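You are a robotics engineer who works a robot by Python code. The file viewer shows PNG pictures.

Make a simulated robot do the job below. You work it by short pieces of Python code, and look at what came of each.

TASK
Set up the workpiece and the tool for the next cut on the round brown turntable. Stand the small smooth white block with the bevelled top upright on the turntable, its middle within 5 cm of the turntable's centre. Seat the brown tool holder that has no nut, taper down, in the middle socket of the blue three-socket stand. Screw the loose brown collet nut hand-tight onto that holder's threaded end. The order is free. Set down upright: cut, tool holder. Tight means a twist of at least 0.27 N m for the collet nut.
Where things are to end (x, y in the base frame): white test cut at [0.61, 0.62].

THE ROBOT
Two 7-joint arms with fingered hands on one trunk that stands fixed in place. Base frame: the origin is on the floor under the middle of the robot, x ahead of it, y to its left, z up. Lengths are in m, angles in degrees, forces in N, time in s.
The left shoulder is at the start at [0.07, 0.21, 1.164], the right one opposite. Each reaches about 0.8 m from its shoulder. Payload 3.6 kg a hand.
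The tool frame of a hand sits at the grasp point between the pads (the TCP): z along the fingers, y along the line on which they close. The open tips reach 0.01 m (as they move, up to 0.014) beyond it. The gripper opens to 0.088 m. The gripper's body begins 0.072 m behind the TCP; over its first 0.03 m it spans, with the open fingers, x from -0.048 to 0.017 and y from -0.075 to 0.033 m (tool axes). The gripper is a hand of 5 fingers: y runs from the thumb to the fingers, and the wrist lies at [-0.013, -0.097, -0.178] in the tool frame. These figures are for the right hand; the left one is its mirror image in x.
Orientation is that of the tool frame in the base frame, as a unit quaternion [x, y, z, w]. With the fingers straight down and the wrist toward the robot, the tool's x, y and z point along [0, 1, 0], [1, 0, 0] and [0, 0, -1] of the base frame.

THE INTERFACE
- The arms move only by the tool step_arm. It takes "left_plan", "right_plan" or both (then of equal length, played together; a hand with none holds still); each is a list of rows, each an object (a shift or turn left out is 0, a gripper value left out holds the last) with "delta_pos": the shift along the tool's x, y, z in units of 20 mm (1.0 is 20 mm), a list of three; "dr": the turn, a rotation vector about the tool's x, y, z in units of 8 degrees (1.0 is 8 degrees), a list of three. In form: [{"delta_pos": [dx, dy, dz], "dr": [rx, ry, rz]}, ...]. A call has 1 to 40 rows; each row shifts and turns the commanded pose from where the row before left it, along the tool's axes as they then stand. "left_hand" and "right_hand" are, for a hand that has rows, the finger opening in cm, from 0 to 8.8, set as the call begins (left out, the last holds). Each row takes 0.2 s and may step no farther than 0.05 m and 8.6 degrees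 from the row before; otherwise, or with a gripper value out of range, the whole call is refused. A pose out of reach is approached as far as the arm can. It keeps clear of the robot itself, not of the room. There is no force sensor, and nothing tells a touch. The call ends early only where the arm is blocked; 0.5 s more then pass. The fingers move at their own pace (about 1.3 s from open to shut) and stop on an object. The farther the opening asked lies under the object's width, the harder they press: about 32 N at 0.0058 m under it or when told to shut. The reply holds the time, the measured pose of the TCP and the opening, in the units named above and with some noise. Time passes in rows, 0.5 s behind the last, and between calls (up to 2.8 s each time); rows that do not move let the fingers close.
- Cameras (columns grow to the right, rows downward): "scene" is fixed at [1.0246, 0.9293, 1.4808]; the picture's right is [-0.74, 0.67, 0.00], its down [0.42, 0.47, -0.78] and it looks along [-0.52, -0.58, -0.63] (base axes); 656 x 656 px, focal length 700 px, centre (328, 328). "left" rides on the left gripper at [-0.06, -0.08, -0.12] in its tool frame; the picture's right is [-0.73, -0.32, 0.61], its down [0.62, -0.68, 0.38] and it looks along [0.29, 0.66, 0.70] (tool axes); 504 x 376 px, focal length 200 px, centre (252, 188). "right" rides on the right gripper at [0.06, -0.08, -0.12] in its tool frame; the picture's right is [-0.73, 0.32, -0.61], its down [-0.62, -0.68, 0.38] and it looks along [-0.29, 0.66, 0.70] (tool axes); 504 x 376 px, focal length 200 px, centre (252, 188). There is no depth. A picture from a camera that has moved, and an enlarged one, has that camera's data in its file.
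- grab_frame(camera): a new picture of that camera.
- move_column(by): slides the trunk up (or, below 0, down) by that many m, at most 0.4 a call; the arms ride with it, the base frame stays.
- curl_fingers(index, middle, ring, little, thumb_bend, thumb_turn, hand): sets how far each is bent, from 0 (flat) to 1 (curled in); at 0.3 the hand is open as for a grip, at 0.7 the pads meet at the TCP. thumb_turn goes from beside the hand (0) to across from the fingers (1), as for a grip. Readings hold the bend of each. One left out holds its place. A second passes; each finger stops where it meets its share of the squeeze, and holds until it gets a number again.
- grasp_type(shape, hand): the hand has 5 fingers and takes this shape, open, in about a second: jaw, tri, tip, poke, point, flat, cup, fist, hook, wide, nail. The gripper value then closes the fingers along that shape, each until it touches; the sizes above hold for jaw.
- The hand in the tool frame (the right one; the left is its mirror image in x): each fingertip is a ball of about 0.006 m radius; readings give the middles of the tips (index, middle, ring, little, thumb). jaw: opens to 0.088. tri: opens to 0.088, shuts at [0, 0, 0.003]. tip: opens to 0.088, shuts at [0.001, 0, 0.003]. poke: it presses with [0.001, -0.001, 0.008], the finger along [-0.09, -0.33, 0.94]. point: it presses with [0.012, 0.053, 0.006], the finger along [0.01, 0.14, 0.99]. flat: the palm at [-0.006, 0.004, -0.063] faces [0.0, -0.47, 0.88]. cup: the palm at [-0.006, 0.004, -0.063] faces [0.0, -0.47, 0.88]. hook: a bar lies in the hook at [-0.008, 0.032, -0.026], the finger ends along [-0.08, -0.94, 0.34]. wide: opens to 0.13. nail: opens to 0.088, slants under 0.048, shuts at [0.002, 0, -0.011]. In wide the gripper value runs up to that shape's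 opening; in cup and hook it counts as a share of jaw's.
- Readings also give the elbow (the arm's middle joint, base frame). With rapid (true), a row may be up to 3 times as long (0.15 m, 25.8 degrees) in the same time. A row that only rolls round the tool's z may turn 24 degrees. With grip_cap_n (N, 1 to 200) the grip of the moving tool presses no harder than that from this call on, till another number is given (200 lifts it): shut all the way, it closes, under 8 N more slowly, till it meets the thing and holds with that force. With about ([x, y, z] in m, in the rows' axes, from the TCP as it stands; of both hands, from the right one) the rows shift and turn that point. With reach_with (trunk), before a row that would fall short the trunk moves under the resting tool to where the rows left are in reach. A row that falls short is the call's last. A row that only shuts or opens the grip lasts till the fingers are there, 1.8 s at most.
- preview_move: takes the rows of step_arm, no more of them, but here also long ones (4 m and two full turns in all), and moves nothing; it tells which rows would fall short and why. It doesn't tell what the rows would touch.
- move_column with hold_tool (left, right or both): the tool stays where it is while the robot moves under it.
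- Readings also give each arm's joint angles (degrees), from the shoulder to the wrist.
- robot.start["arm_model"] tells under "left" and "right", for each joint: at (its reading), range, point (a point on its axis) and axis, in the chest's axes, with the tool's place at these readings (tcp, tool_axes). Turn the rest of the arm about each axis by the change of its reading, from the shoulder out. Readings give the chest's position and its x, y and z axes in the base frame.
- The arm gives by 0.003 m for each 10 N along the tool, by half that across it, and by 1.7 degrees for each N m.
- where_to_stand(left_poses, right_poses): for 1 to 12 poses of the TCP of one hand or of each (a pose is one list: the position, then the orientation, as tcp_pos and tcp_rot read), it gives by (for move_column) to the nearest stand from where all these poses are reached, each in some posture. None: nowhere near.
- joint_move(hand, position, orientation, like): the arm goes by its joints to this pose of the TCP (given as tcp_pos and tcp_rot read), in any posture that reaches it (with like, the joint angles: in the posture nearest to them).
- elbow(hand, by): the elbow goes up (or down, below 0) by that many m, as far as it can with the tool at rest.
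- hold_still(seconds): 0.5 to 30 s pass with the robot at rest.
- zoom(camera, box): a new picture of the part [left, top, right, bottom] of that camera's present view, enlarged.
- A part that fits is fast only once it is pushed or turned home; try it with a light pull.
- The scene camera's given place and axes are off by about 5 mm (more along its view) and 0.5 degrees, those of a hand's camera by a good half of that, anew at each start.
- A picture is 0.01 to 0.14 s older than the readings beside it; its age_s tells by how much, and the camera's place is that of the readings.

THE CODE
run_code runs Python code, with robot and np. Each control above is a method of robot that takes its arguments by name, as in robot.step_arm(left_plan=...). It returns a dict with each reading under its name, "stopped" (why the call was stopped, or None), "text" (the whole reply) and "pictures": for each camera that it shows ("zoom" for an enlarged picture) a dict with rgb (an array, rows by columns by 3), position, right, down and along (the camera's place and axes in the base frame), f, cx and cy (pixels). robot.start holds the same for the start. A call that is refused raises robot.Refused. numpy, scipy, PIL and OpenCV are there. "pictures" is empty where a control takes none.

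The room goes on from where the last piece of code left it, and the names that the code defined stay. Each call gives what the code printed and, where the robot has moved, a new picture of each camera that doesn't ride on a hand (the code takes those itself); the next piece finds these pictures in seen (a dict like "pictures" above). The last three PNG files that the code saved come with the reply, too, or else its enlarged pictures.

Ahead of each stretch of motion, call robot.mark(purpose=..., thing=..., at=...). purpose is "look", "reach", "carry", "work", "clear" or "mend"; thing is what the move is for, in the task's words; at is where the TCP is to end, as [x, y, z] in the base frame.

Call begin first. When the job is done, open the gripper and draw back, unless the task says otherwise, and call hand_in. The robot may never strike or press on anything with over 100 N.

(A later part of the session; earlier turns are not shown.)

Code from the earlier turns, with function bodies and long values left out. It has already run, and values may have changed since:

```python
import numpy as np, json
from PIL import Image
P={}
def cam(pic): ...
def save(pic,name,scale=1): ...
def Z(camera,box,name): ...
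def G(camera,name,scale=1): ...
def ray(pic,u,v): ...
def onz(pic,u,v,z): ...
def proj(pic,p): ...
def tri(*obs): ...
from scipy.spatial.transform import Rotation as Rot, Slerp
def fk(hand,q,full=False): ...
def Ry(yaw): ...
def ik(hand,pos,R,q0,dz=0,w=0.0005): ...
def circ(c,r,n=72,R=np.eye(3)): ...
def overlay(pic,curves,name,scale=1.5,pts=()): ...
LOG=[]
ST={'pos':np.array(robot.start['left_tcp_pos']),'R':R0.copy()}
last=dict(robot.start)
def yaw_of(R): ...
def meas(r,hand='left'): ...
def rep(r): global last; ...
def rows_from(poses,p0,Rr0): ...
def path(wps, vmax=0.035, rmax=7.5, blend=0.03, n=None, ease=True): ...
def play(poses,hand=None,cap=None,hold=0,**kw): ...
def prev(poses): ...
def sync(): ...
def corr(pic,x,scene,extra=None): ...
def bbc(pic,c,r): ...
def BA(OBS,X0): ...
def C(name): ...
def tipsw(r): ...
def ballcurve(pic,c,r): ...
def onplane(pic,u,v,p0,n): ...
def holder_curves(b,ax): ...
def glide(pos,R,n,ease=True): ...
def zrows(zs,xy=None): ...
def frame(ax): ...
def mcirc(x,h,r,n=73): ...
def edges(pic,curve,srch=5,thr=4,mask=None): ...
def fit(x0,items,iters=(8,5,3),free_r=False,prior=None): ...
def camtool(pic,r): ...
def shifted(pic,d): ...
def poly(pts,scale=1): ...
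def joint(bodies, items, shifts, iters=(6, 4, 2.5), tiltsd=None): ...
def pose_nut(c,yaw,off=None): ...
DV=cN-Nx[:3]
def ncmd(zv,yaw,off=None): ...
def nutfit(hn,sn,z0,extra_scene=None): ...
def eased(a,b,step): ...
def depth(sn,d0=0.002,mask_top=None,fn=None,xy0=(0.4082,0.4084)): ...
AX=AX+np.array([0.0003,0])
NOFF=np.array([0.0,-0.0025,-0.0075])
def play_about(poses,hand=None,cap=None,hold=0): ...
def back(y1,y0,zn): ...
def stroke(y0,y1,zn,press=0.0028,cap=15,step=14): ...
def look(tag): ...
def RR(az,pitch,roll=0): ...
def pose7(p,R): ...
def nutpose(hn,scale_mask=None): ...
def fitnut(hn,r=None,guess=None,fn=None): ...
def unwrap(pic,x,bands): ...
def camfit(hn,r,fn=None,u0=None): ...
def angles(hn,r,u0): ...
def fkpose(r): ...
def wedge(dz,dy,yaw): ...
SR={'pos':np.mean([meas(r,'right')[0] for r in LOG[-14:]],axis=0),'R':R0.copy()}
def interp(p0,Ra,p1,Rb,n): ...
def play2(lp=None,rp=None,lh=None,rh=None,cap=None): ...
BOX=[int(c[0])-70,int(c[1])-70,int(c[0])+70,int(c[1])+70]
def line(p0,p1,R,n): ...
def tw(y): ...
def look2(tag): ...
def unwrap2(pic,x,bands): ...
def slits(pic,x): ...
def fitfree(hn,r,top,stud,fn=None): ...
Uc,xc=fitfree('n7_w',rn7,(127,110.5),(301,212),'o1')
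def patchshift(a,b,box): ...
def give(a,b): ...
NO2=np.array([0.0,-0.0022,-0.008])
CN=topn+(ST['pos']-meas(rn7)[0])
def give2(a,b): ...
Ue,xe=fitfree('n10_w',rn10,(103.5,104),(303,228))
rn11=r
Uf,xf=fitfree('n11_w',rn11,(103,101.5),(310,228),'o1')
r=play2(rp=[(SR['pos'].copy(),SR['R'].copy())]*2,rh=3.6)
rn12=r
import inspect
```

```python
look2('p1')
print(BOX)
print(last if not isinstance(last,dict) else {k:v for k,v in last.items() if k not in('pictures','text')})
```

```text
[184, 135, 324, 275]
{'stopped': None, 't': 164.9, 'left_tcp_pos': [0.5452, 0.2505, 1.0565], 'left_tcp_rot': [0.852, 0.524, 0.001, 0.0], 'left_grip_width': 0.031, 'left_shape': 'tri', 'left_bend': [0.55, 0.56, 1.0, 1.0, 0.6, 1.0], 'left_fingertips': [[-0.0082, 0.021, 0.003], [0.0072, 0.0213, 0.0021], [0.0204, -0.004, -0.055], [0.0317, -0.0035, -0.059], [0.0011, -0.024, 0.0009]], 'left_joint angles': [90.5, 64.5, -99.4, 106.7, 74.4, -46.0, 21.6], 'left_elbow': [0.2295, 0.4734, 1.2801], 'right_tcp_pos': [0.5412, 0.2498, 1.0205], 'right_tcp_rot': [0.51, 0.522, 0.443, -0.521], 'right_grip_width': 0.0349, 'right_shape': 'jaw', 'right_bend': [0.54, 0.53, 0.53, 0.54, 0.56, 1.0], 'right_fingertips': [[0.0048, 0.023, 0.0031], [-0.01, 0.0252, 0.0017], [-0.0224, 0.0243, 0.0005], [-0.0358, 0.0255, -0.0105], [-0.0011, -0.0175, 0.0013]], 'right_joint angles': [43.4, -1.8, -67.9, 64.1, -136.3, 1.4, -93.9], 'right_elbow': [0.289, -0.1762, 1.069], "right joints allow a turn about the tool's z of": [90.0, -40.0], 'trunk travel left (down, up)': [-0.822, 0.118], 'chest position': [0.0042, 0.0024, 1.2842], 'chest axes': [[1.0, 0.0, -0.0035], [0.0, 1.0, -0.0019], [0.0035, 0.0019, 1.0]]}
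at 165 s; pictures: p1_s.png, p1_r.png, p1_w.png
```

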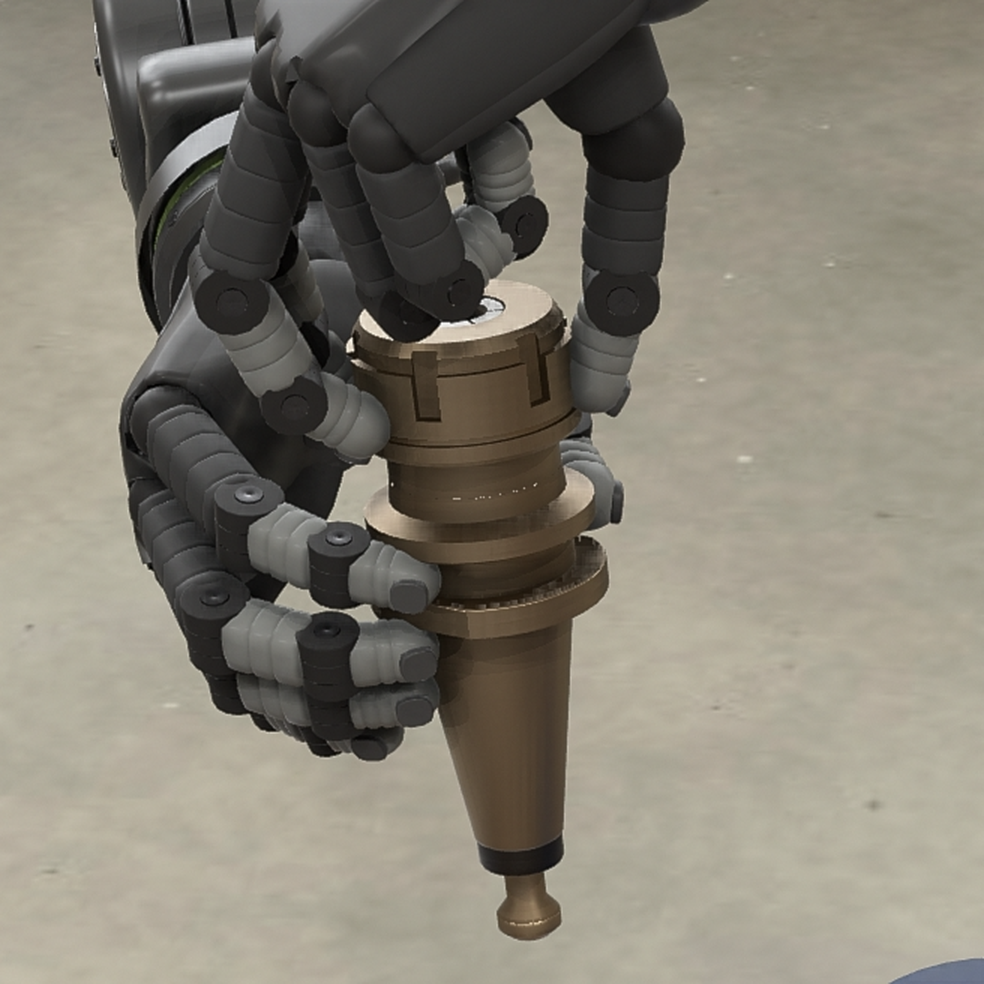

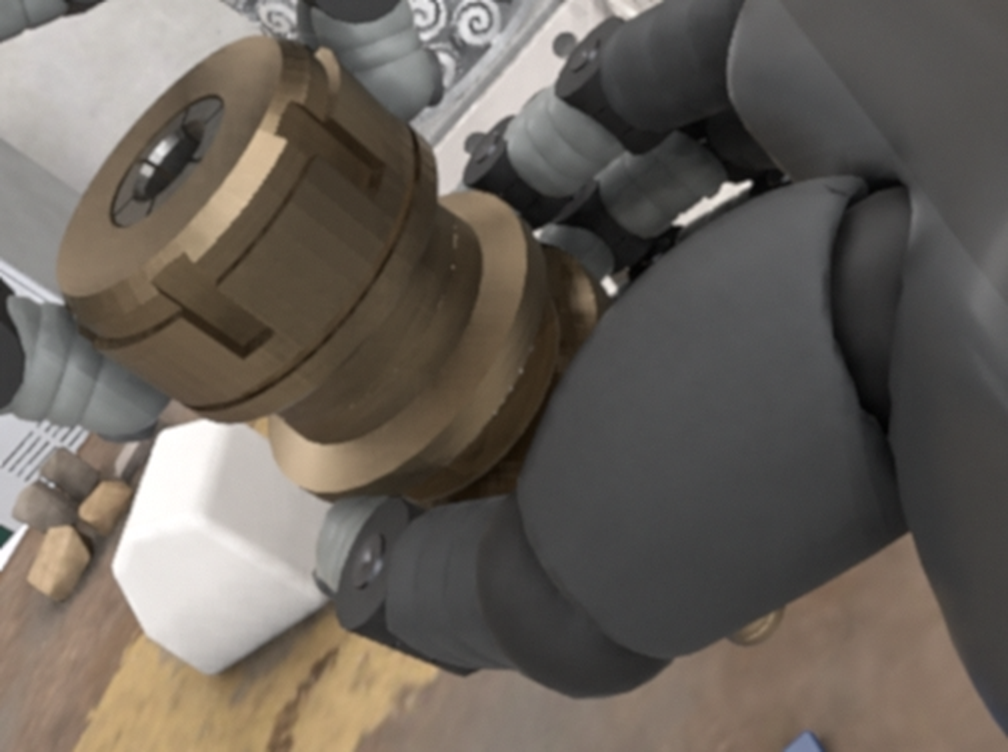

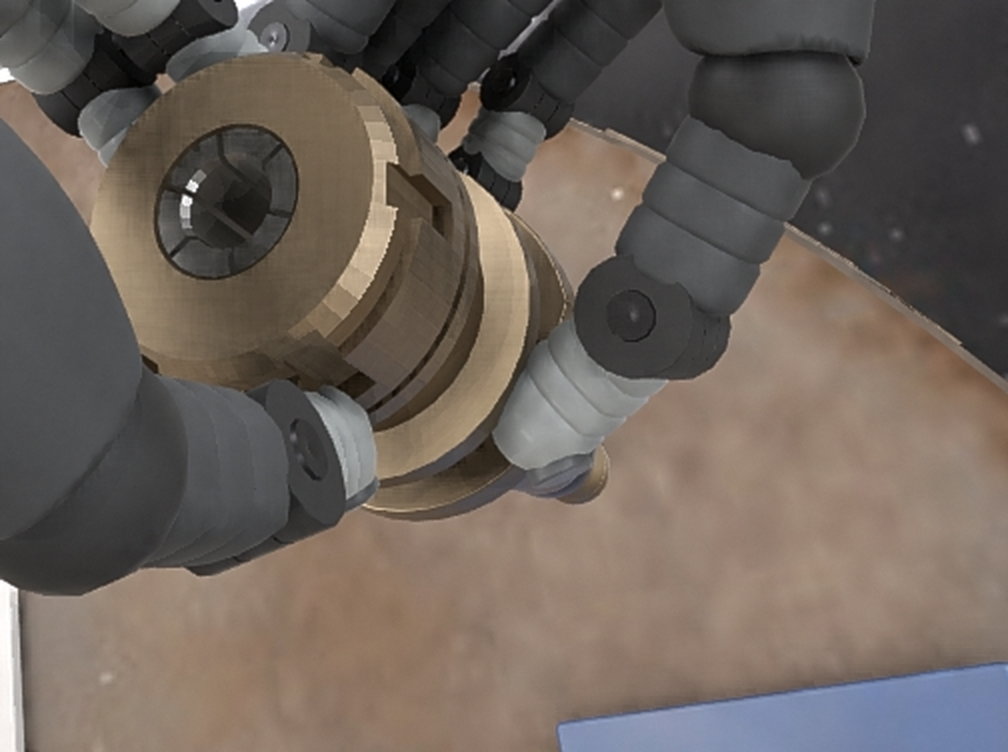

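```python
print(type(LOG),len(LOG))
for r in LOG[-26:]:
    try:
        print(r['t'],'L',r['left_tcp_pos'],round(yaw_of(meas(r)[1]),1),r['left_grip_width'],r['left_fingertips'][0],r['left_fingertips'][1],r['left_fingertips'][4],'R',r['right_tcp_pos'],r['right_grip_width'],r['right_bend'])
    except Exception as e: print(e, str(r)[:200])
print([k for k in P.keys()][-60:])
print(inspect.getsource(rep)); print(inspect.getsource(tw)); print(CN,NO2,DV,AX,NOFF)
```

```text
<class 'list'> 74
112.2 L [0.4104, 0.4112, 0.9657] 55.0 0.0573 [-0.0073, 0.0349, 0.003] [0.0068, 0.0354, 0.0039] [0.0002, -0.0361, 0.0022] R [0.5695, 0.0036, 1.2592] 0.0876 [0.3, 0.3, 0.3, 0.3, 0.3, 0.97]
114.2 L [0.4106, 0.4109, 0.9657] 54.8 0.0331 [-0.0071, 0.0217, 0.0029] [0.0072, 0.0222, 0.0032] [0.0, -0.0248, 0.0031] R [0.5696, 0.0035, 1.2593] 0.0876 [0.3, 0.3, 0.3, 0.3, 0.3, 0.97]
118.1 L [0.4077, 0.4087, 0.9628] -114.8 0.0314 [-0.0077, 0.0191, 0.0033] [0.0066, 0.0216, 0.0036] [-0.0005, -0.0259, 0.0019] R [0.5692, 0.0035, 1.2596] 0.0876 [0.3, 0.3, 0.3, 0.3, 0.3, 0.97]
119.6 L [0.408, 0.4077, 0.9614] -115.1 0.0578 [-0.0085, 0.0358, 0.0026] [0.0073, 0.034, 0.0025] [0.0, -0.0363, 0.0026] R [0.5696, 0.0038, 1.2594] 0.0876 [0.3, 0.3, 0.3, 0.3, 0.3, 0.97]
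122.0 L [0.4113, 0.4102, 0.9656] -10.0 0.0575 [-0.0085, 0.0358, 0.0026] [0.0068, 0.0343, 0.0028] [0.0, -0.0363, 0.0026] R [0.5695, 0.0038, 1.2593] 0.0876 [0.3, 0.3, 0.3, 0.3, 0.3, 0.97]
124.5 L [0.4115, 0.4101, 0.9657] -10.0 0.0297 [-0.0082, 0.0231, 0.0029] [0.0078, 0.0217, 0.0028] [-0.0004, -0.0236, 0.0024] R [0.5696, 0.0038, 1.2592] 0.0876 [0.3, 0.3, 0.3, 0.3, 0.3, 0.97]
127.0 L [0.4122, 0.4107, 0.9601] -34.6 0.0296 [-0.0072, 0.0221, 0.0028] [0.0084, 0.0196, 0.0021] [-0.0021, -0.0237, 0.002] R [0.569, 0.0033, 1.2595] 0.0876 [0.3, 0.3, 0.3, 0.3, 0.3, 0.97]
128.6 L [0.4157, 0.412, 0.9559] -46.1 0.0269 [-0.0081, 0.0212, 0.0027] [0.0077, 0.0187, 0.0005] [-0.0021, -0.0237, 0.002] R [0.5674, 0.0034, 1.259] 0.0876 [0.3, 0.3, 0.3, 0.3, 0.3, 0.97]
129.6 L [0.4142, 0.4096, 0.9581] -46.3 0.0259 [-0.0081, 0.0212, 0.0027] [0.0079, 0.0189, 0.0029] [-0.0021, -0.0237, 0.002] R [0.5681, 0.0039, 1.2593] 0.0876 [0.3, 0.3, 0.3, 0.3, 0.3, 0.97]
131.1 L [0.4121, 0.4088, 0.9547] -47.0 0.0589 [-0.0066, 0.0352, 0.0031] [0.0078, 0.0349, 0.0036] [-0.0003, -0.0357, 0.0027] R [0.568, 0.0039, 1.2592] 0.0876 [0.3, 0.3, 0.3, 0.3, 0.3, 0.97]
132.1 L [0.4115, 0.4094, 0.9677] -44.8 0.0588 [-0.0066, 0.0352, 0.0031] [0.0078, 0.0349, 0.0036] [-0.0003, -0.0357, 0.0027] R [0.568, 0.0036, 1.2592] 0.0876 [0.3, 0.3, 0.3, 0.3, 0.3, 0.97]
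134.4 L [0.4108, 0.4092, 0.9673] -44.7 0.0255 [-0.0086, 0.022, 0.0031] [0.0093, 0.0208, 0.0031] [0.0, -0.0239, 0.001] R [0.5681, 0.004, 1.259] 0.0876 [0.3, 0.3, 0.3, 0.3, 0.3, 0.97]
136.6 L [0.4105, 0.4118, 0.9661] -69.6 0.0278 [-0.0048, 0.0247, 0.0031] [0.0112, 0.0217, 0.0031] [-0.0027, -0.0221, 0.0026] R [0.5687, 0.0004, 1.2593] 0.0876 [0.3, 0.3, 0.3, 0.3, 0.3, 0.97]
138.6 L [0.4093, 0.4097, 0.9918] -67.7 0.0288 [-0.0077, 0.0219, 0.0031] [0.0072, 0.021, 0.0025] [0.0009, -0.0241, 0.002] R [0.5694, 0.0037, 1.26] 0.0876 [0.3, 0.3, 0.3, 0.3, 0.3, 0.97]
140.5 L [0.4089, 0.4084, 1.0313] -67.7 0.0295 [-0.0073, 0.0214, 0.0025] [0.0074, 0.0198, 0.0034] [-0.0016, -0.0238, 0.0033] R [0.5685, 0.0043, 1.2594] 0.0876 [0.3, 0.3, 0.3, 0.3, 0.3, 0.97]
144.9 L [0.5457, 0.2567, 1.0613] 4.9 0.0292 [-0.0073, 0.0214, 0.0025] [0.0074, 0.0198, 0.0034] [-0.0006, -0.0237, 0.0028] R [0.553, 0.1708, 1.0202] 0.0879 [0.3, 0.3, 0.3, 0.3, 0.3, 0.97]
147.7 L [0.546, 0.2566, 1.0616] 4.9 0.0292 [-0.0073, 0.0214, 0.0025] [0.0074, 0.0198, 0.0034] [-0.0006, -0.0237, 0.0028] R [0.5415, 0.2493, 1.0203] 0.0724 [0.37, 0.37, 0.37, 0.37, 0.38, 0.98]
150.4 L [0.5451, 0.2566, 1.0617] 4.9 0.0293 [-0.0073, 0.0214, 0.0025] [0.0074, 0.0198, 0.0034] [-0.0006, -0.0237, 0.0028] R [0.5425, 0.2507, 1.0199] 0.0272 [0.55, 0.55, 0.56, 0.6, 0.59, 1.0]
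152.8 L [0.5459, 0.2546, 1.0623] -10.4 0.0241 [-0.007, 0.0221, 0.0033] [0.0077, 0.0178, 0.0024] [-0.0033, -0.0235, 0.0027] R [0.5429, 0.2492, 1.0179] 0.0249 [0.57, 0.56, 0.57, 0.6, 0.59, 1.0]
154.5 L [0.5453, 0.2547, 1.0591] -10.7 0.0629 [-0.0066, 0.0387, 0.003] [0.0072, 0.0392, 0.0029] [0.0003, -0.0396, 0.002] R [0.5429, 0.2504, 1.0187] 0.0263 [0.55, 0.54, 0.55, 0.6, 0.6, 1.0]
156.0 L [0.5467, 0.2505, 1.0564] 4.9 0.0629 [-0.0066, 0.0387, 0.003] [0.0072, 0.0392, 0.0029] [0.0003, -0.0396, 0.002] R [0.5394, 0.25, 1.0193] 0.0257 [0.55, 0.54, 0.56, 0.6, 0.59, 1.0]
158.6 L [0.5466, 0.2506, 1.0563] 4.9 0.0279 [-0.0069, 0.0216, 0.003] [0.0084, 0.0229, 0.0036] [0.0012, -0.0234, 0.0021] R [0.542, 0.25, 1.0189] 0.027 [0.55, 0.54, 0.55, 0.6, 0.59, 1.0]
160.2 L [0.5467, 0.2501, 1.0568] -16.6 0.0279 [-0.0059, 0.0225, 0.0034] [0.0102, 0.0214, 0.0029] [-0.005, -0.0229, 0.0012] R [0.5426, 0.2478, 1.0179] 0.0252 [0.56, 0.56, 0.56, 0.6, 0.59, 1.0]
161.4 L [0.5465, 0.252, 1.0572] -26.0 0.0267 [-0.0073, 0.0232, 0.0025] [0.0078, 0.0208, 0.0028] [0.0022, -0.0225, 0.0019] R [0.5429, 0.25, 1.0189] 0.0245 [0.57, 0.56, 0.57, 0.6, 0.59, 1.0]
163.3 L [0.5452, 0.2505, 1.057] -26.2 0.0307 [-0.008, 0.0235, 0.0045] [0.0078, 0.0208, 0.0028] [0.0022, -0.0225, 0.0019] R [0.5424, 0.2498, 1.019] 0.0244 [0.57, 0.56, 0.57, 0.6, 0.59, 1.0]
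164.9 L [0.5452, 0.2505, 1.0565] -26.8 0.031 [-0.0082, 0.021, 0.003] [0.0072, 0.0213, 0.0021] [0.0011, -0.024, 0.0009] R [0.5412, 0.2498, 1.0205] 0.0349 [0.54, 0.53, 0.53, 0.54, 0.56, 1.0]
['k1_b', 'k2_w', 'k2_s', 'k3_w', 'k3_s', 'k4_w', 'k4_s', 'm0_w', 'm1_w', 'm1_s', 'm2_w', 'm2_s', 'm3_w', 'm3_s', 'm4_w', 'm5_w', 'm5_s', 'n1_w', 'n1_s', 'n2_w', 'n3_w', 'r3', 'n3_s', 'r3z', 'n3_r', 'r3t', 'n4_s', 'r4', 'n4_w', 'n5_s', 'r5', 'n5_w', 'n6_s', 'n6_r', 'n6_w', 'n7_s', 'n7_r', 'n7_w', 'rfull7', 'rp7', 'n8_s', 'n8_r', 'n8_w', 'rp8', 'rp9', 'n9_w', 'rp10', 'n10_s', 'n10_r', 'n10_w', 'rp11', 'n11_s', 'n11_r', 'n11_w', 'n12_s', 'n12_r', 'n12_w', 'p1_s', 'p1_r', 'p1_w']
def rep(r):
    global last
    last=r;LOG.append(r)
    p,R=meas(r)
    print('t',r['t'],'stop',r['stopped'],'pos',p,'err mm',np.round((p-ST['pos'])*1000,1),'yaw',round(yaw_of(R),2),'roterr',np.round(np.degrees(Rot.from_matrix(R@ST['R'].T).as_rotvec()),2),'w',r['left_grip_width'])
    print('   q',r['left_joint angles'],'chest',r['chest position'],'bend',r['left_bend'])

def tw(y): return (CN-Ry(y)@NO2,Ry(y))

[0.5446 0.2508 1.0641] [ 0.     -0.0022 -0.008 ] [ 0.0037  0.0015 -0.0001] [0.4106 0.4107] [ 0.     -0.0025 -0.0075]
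at 165 s; pictures: none, as the robot has not moved
```

```python
robot.mark(purpose='mend',thing='tool holder (right it for a centred grip)',at=[0.542,0.248,1.02])
p1=SR['pos']+np.array([-0.0015,-0.0037,0])
rp=line(SR['pos'].copy(),p1,SR['R'].copy(),3)+[(p1,SR['R'].copy())]*5
rq1=play2(rp=rp,rh=0,cap=28)
look2('p2')
```

```text
t 166.7 stop None pos [0.5451 0.2515 1.0564] err mm [-1.5  1.7  0.3] yaw -26.91 roterr [ 0.06 -0.1   0.09] w 0.031
   q [90.5, 64.7, -99.4, 106.9, 74.4, -46.0, 21.5] chest [0.0042, 0.0024, 1.2842] bend [0.55, 0.57, 1.0, 1.0, 0.55, 1.0]
   R pos [0.5401 0.2472 1.019 ] err [-1.8 -0.8 -1.1] roterr [0.12 0.18 0.1 ] w 0.0272 q [43.3, -1.2, -67.9, 64.8, -136.1, 1.6, -93.8] bend [0.55, 0.54, 0.55, 0.6, 0.6, 1.0]
   tips L [[-0.007, 0.0223, 0.0038], [0.0072, 0.0213, 0.0021]] [0.0008, -0.0241, 0.002] R [[0.0058, 0.0222, 0.0041], [-0.0098, 0.0236, 0.0039], [-0.0234, 0.0233, -0.0003], [-0.0364, 0.0175, -0.0108], [-0.0017, -0.017, 0.0027]]
at 167 s; pictures: scene, p2_s.png, p2_r.png, p2_w.png
```

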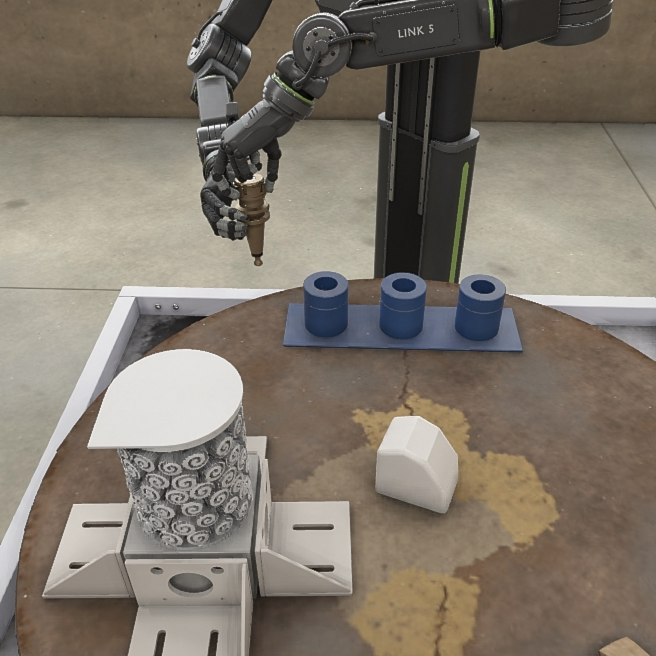

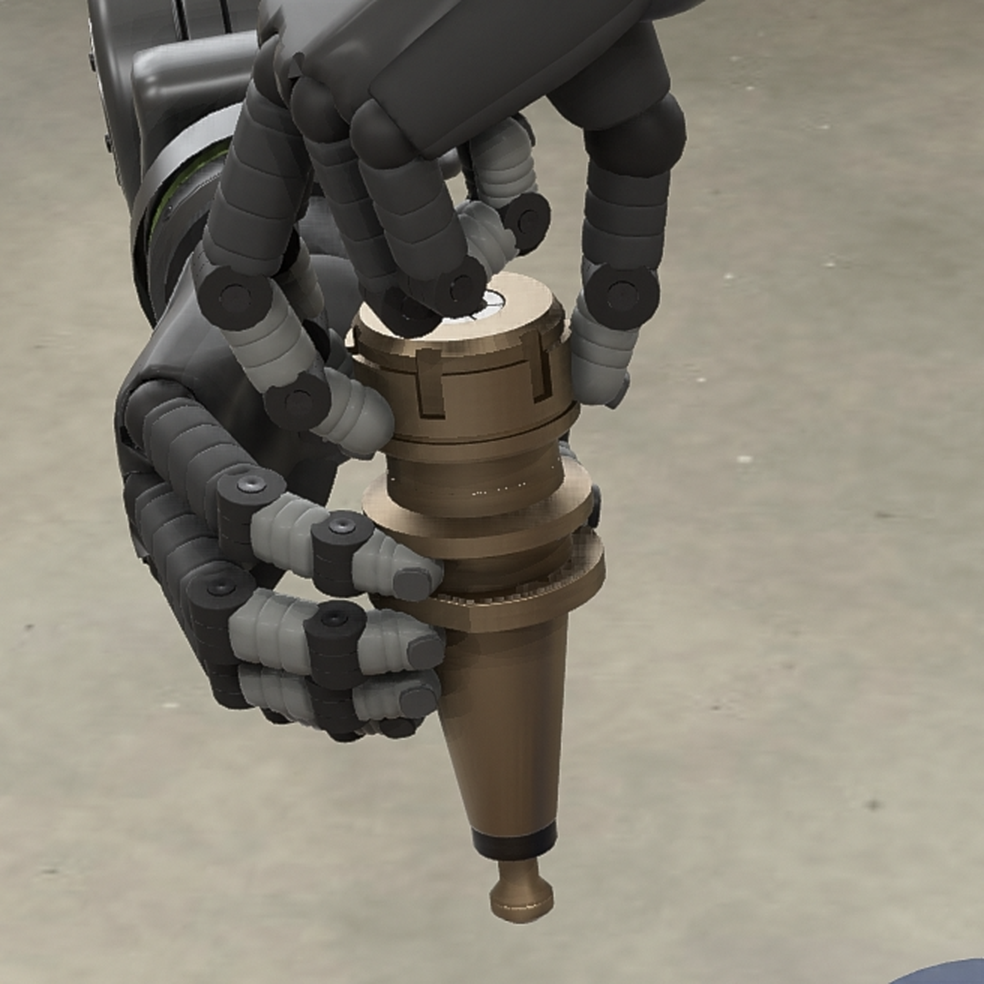

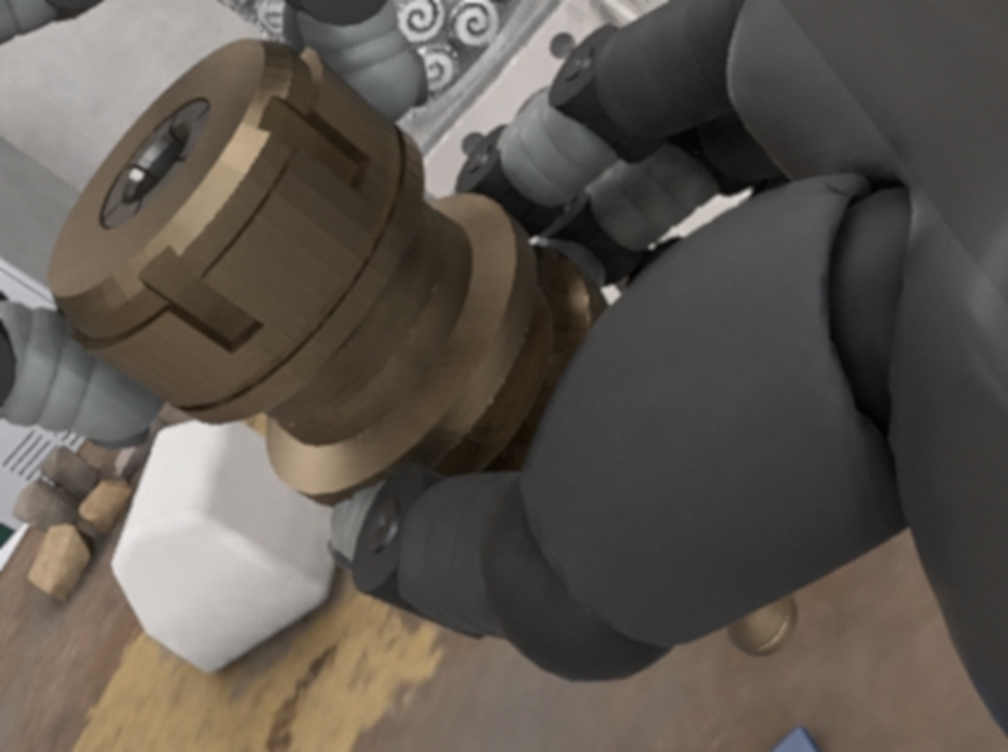

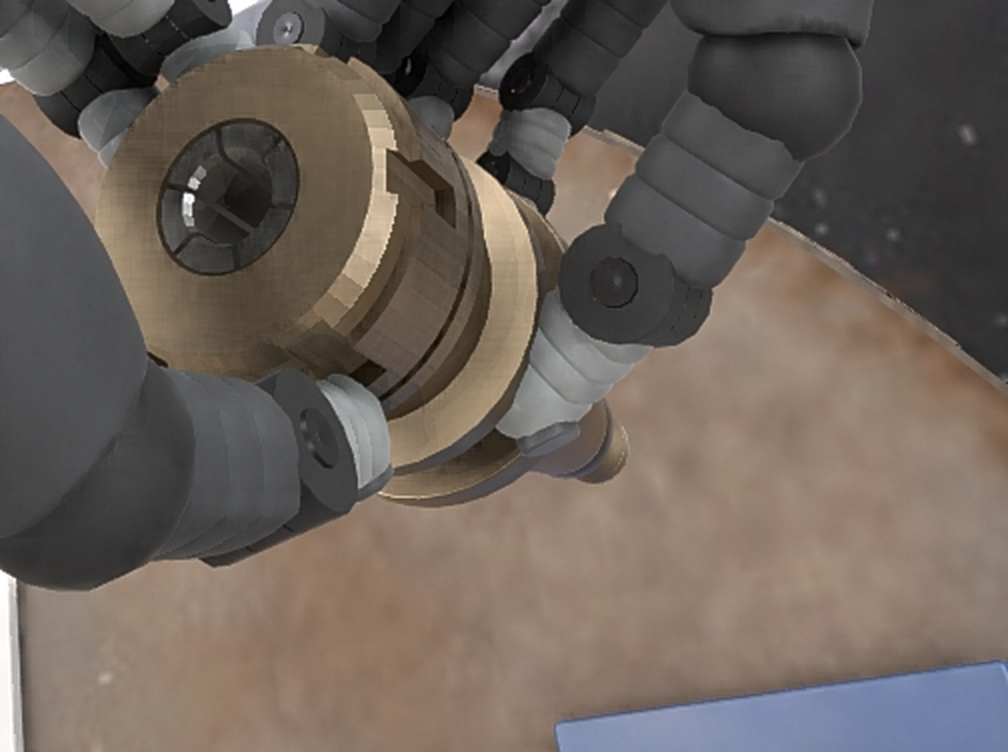

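```python
_,x=fitfree('p2_w',rq1,(114,98),(301,225),'o1')
print(x)
rq2=play(zrows([ST['pos'][2]]*4),hand=5.6,cap=16)
print(rq2['right_grip_width'],rq2['right_tcp_pos'])
look2('p3')
```

```text
p2_w nut in tool [-8.4 -1.5 -8.8] tilt [-2.3 -5.5] [34, 72, 13] 0.42 slits [19.   19.25 19.25 18.   17.75 17.5 ] 18.458333333333332
[ 0.5399  0.2447  1.0652 -0.0409 -0.0965]
t 168.7 stop None pos [0.545  0.2515 1.0569] err mm [-1.6  1.7  0.8] yaw -26.82 roterr [0.   0.   0.18] w 0.0563
   q [90.6, 64.6, -99.3, 106.9, 74.5, -46.2, 21.6] chest [0.0042, 0.0024, 1.2842] bend [0.45, 0.45, 0.95, 0.96, 0.44, 0.99]
0.0274 [0.5404, 0.2472, 1.0187]
at 169 s; pictures: scene, p3_s.png, p3_r.png, p3_w.png
```

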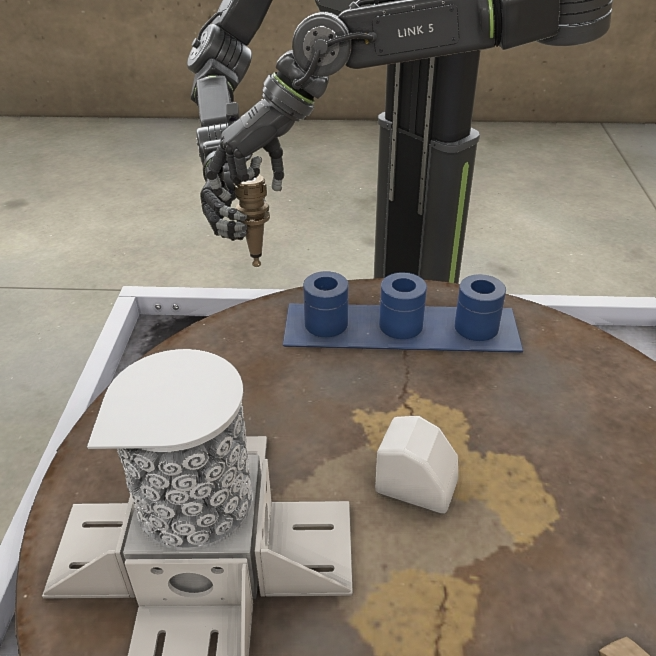

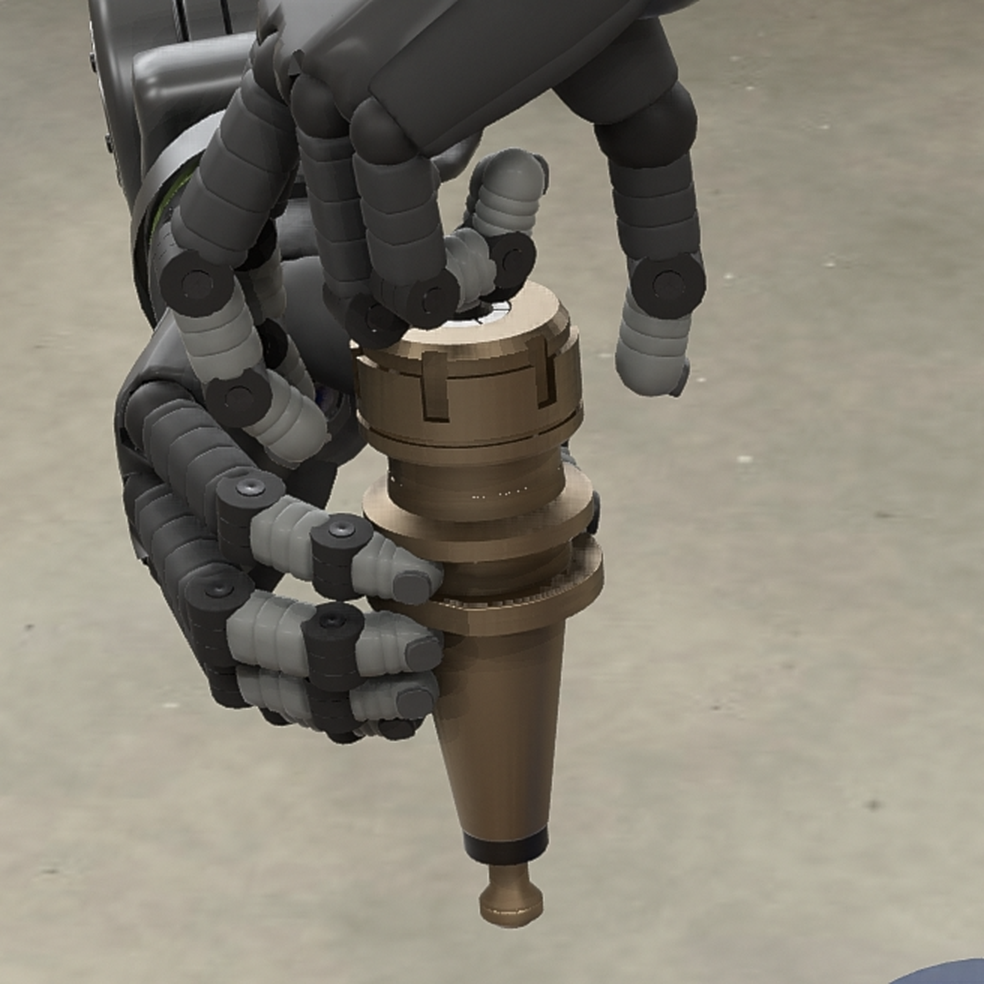

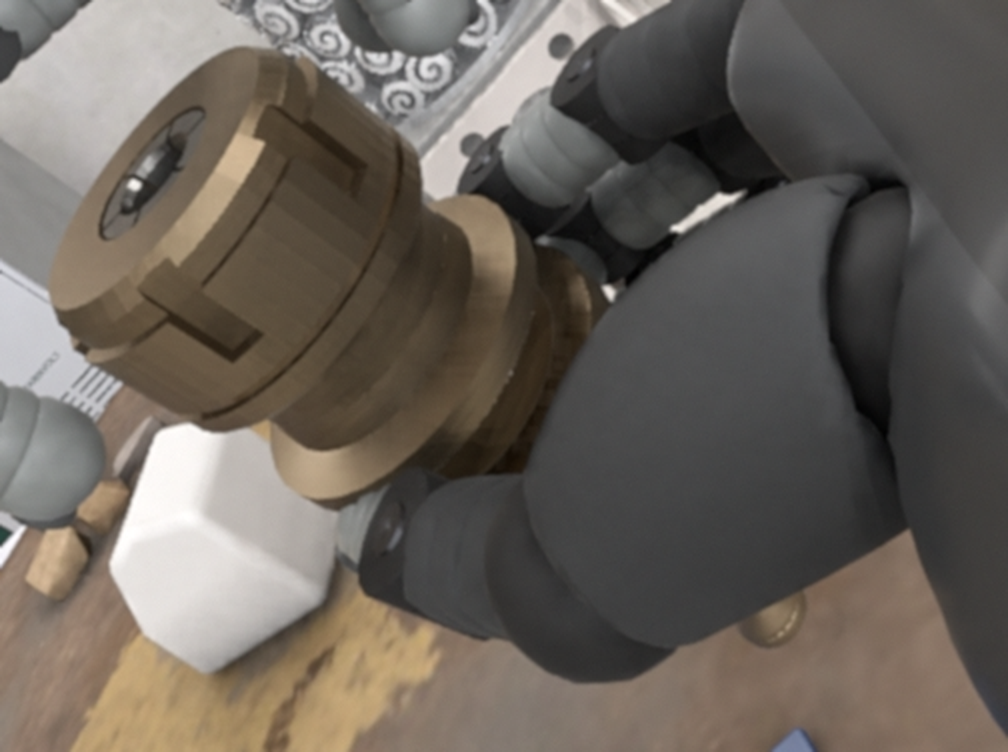

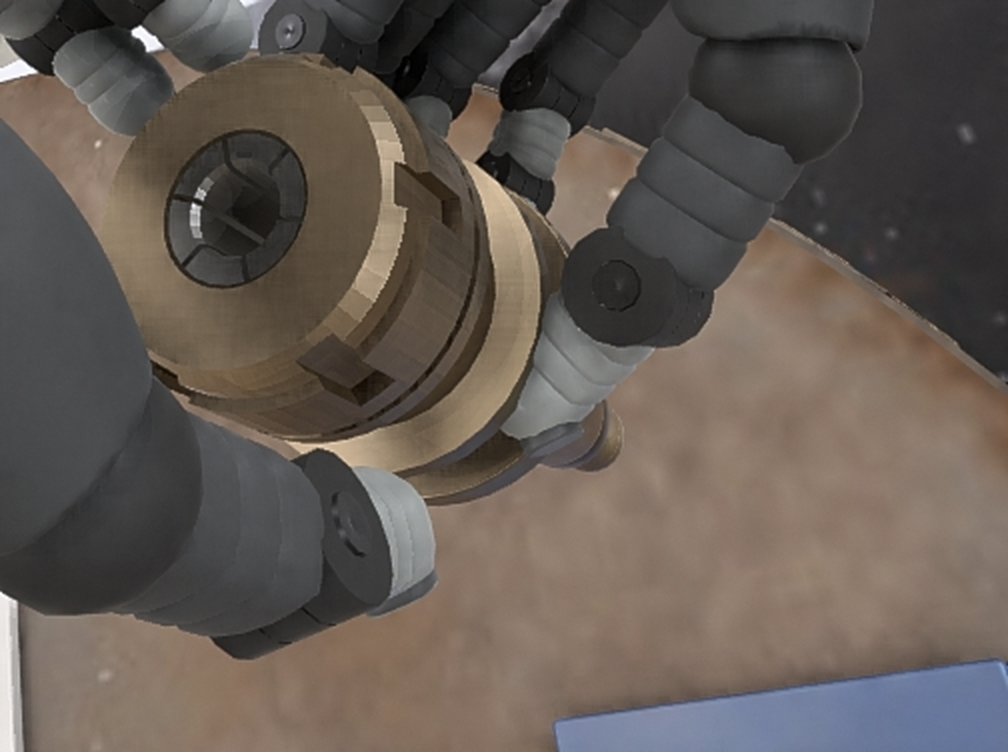

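```python
im,x3=fitfree('p3_w',rq2,(118,104),(300,217),'o1')
print(x3)
# cross-check the lean from scene + right + left cameras
top=tri((C('p3_w'),118,104.5),(C('p3_s'),470/1.5,307/1.5));print('top',top)
stud=tri((C('p3_w'),296,217),(C('p3_s'),511/1.5,908/1.5));print('stud',stud)
a=top[0]-stud[0];print(np.degrees(a[:2]/a[2]),np.linalg.norm(a))
print(meas(rq2),ST)
```

```text
p3_w nut in tool [-7.8 -2.8 -7.5] tilt [-3.6 -4.8] [35, 72, 13] 0.32 slits [18.75 19.   19.25 17.75 18.   17.75] 18.416666666666668
[ 0.539   0.2458  1.0644 -0.0628 -0.083 ]
top (array([0.5397, 0.2438, 1.0633]), [np.float64(0.00039140920243253683), np.float64(0.0003914092024327118)])
stud (array([0.5474, 0.2532, 0.9372]), [np.float64(0.00036796347195631714), np.float64(0.0003679634719565189)])
[-3.4995 -4.2923] 0.12674845625543546
(array([0.545 , 0.2515, 1.0569]), array([[ 0.4511,  0.8925,  0.    ],
       [ 0.8925, -0.4511,  0.    ],
       [ 0.    ,  0.    , -1.    ]])) {'pos': array([0.5466, 0.2498, 1.0561]), 'R': array([[ 0.454,  0.891,  0.   ],
       [ 0.891, -0.454,  0.   ],
       [ 0.   ,  0.   , -1.   ]])}
at 169 s; pictures: o1.png
```

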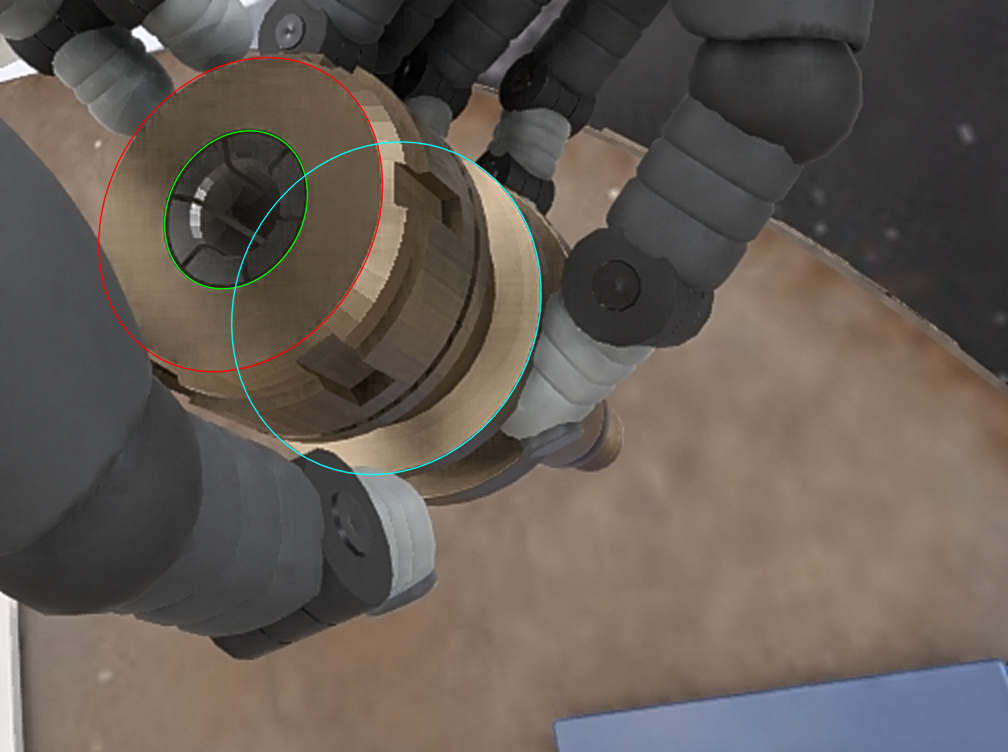

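```python
Rn=Rot.from_rotvec([-0.080,0.062,0]).as_matrix()@SR['R']
pn=SR['pos']+np.array([0.0005,0.0009,0])
rp=interp(SR['pos'].copy(),SR['R'].copy(),pn,Rn,3)
pv=robot.preview_move(right_plan=rows_from(rp,SR['pos'],SR['R']))
print(pv['text'][:900])
print([ (j['at'],j['range']) for j in robot.start['arm_model']['right']['joints']] if 'joints' in robot.start['arm_model']['right'] else robot.start['arm_model']['right'])
```

```text
every row is in reach
right fingertips at the last pose, as now bent (base frame): [[0.563, 0.255, 1.022], [0.563, 0.252, 1.007], [0.561, 0.247, 0.995], [0.555, 0.234, 0.984], [0.524, 0.249, 1.02]]
{'at': [115.83, 17.27, -97.24, 88.09, -100.56, 79.14, -107.43], 'range': [[-66.0, 170.0], [-23.0, 147.0], [-147.0, 147.0], [2.0, 144.0], [-164.0, 164.0], [-81.0, 81.0], [-172.0, 172.0]], 'point': [[0.0679, -0.144, 0.0001], [0.0679, -0.2119, 0.0], [0.1469, -0.2393, 0.0384], [0.3407, -0.2756, 0.1284], [0.3978, -0.1978, 0.1434], [0.4668, -0.0123, 0.1495], [0.5, -0.0122, 0.1057]], 'axis': [[0.0, -1.0, -0.0014], [0.4373, 0.0013, -0.8993], [0.8588, -0.2974, 0.4172], [-0.4002, 0.1191, 0.9087], [0.3483, 0.9369, 0.0306], [-0.7599, 0.3014, -0.5759], [0.6046, 0.0023, -0.7966]], 'slides': [False, False, False, False, False, False, False], 'tcp': [0.5643, 0.0008, -0.028], 'tool_axes': [[0.0001, 1.0, 0.003], [1.0, -0.0001, 0.0034], [0.0034, 0.003, -1.0]]}
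at 169 s; pictures: scene
```

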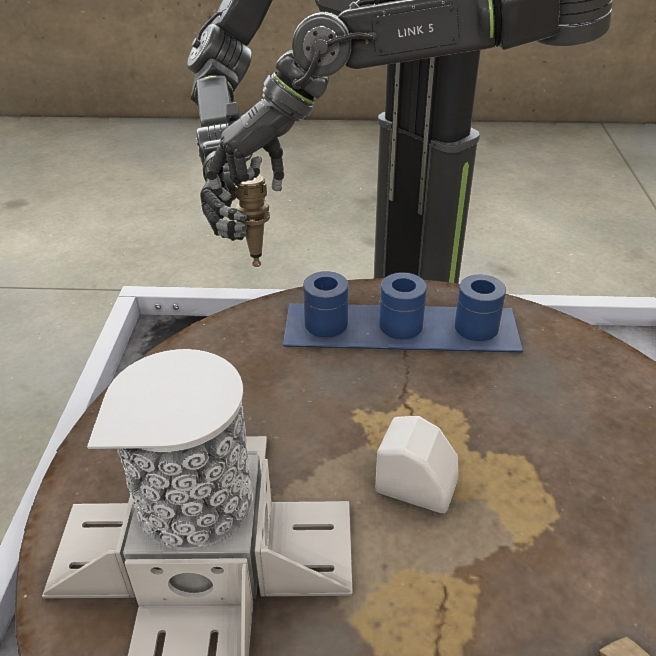

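```python
rq3=play2(rp=rp)
look2('p4')
```

```text
t 170.5 stop None pos [0.545  0.2515 1.0569] err mm [-1.6  1.7  0.8] yaw -26.82 roterr [0.   0.   0.18] w 0.0563
   q [90.6, 64.6, -99.3, 106.9, 74.5, -46.2, 21.6] chest [0.0042, 0.0024, 1.2842] bend [0.45, 0.45, 0.95, 0.96, 0.44, 0.99]
   R pos [0.5409 0.2477 1.0203] err [-1.5 -1.2  0.2] roterr [-0.33 -0.08  0.11] w 0.0268 q [41.9, -1.8, -63.1, 68.2, -139.5, 12.7, -93.7] bend [0.55, 0.54, 0.55, 0.61, 0.6, 1.0]
   tips L [[-0.0079, 0.0339, 0.0046], [0.0073, 0.0346, 0.0026]] [-0.0008, -0.0364, 0.0032] R [[0.0058, 0.0222, 0.0041], [-0.0098, 0.0236, 0.0039], [-0.0234, 0.0233, -0.0003], [-0.0357, 0.0176, -0.0101], [-0.001, -0.0172, 0.0023]]
at 170 s; pictures: scene, p4_s.png, p4_r.png, p4_w.png
```

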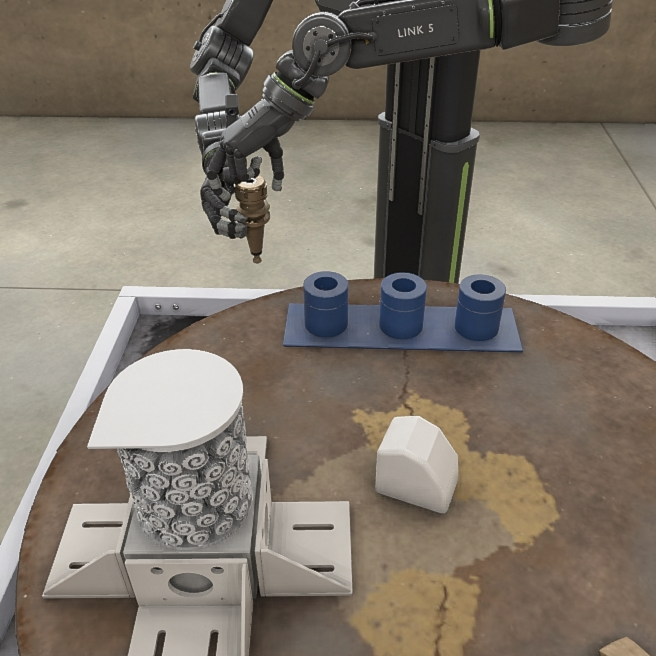

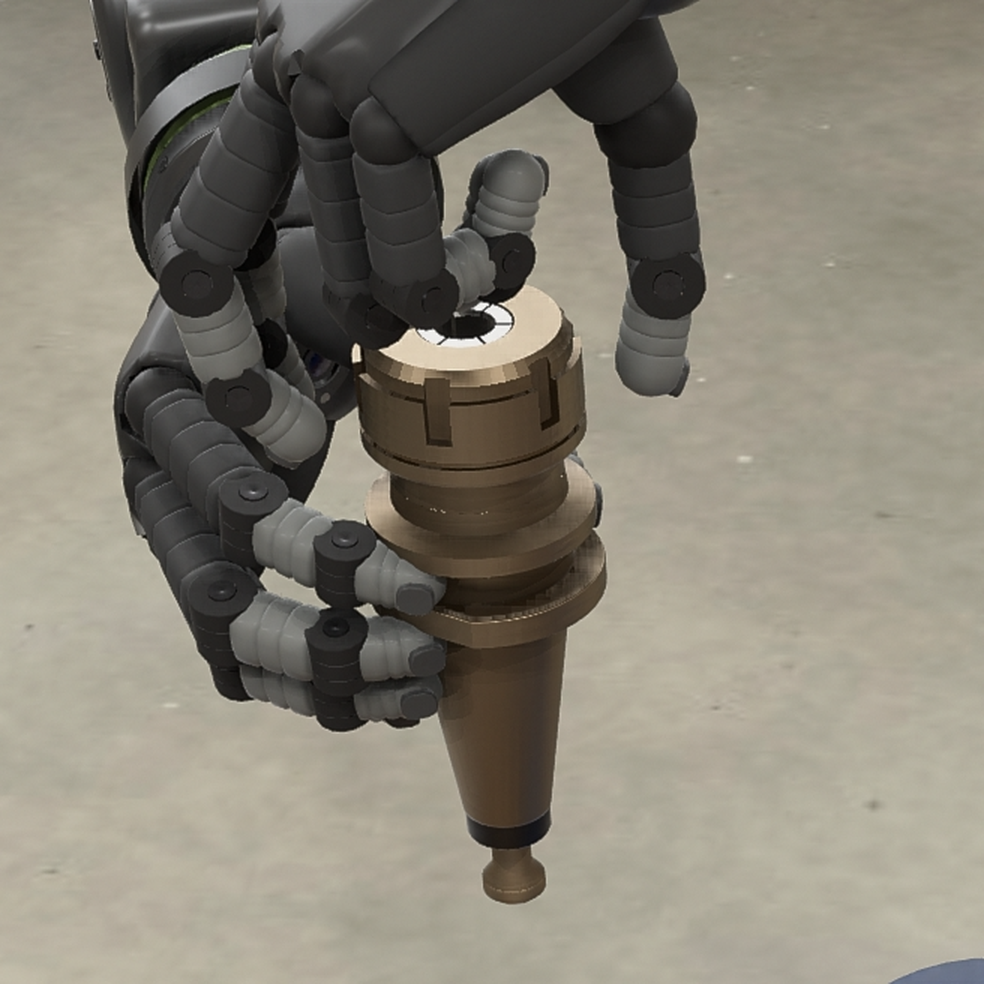

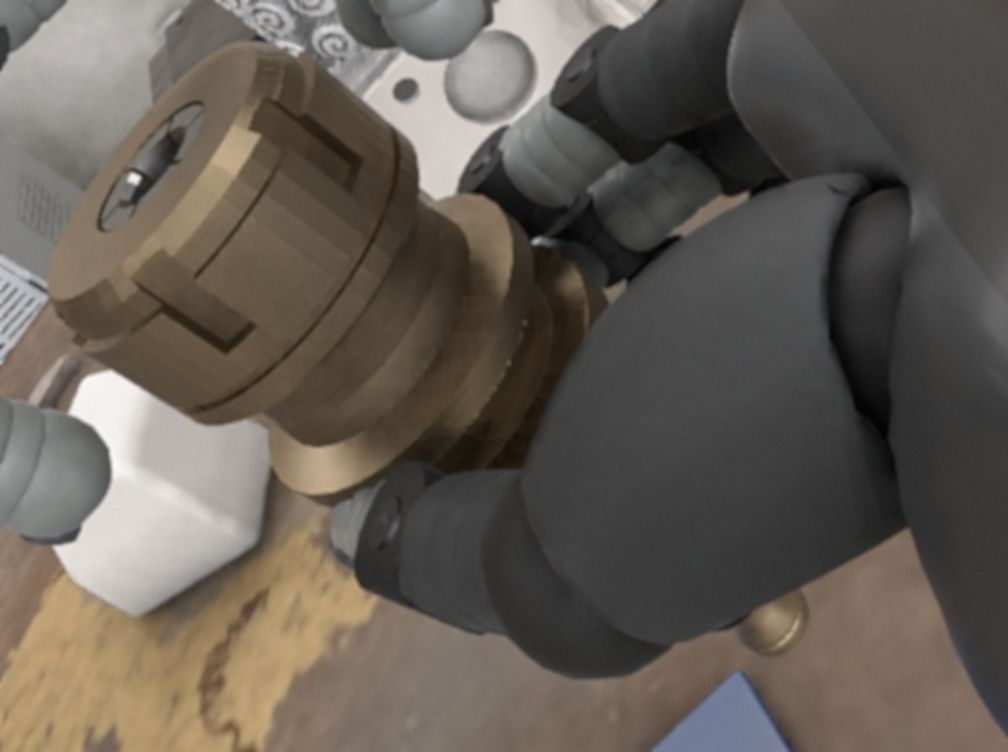

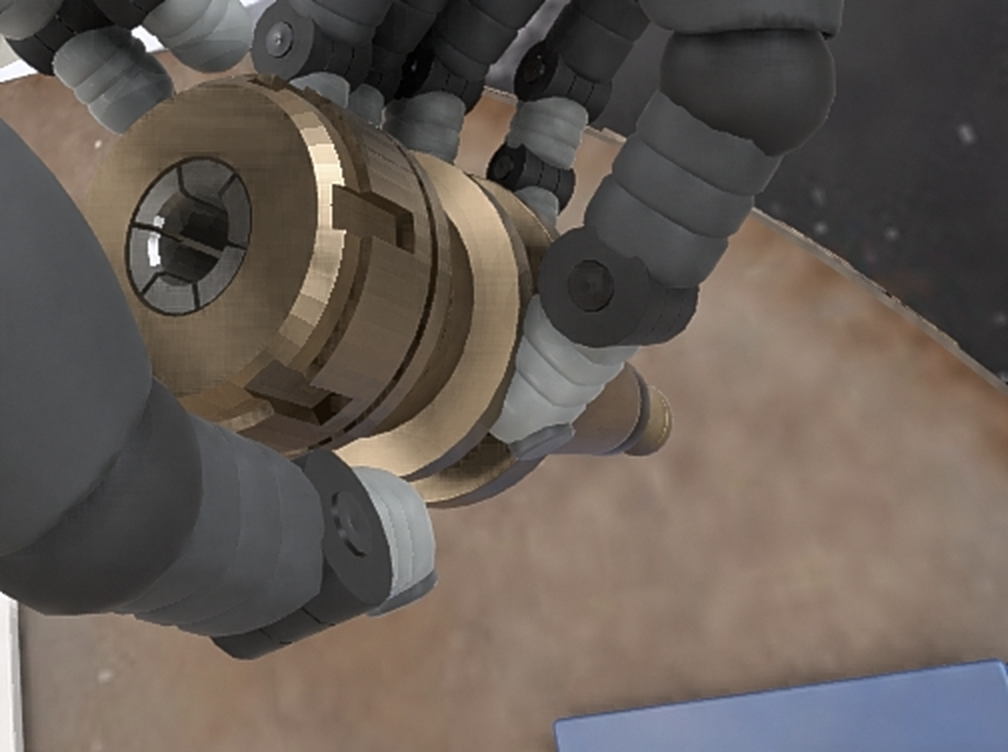

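```python
im,x4=fitfree('p4_w',rq3,(95,118),(322,210),'o1')
top=tri((C('p4_w'),95,118),(C('p4_s'),467/1.5,323/1.5));print('top',top)
stud=tri((C('p4_w'),320,209),(C('p4_s'),514/1.5,882/1.5));print('stud',stud)
a=top[0]-stud[0];print(np.degrees(a[:2]/a[2]),np.linalg.norm(a),x4)
```

```text
p4_w nut in tool [-0.4 -0.6 -5.7] tilt [1.6 1.4] [36, 61, 8] 0.33 slits [19.5  16.5  15.75 16.25 19.25 20.75] 18.0
top (array([0.544 , 0.249 , 1.0633]), [np.float64(3.600903549931833e-05), np.float64(3.6009035499394074e-05)])
stud (array([0.5412, 0.2461, 0.9373]), [np.float64(0.00032648906073909665), np.float64(0.0003264890607390213)])
[1.254  1.2997] 0.12606938555950073 [0.5443 0.2514 1.0626 0.0271 0.0246]
at 170 s; pictures: o1.png
```

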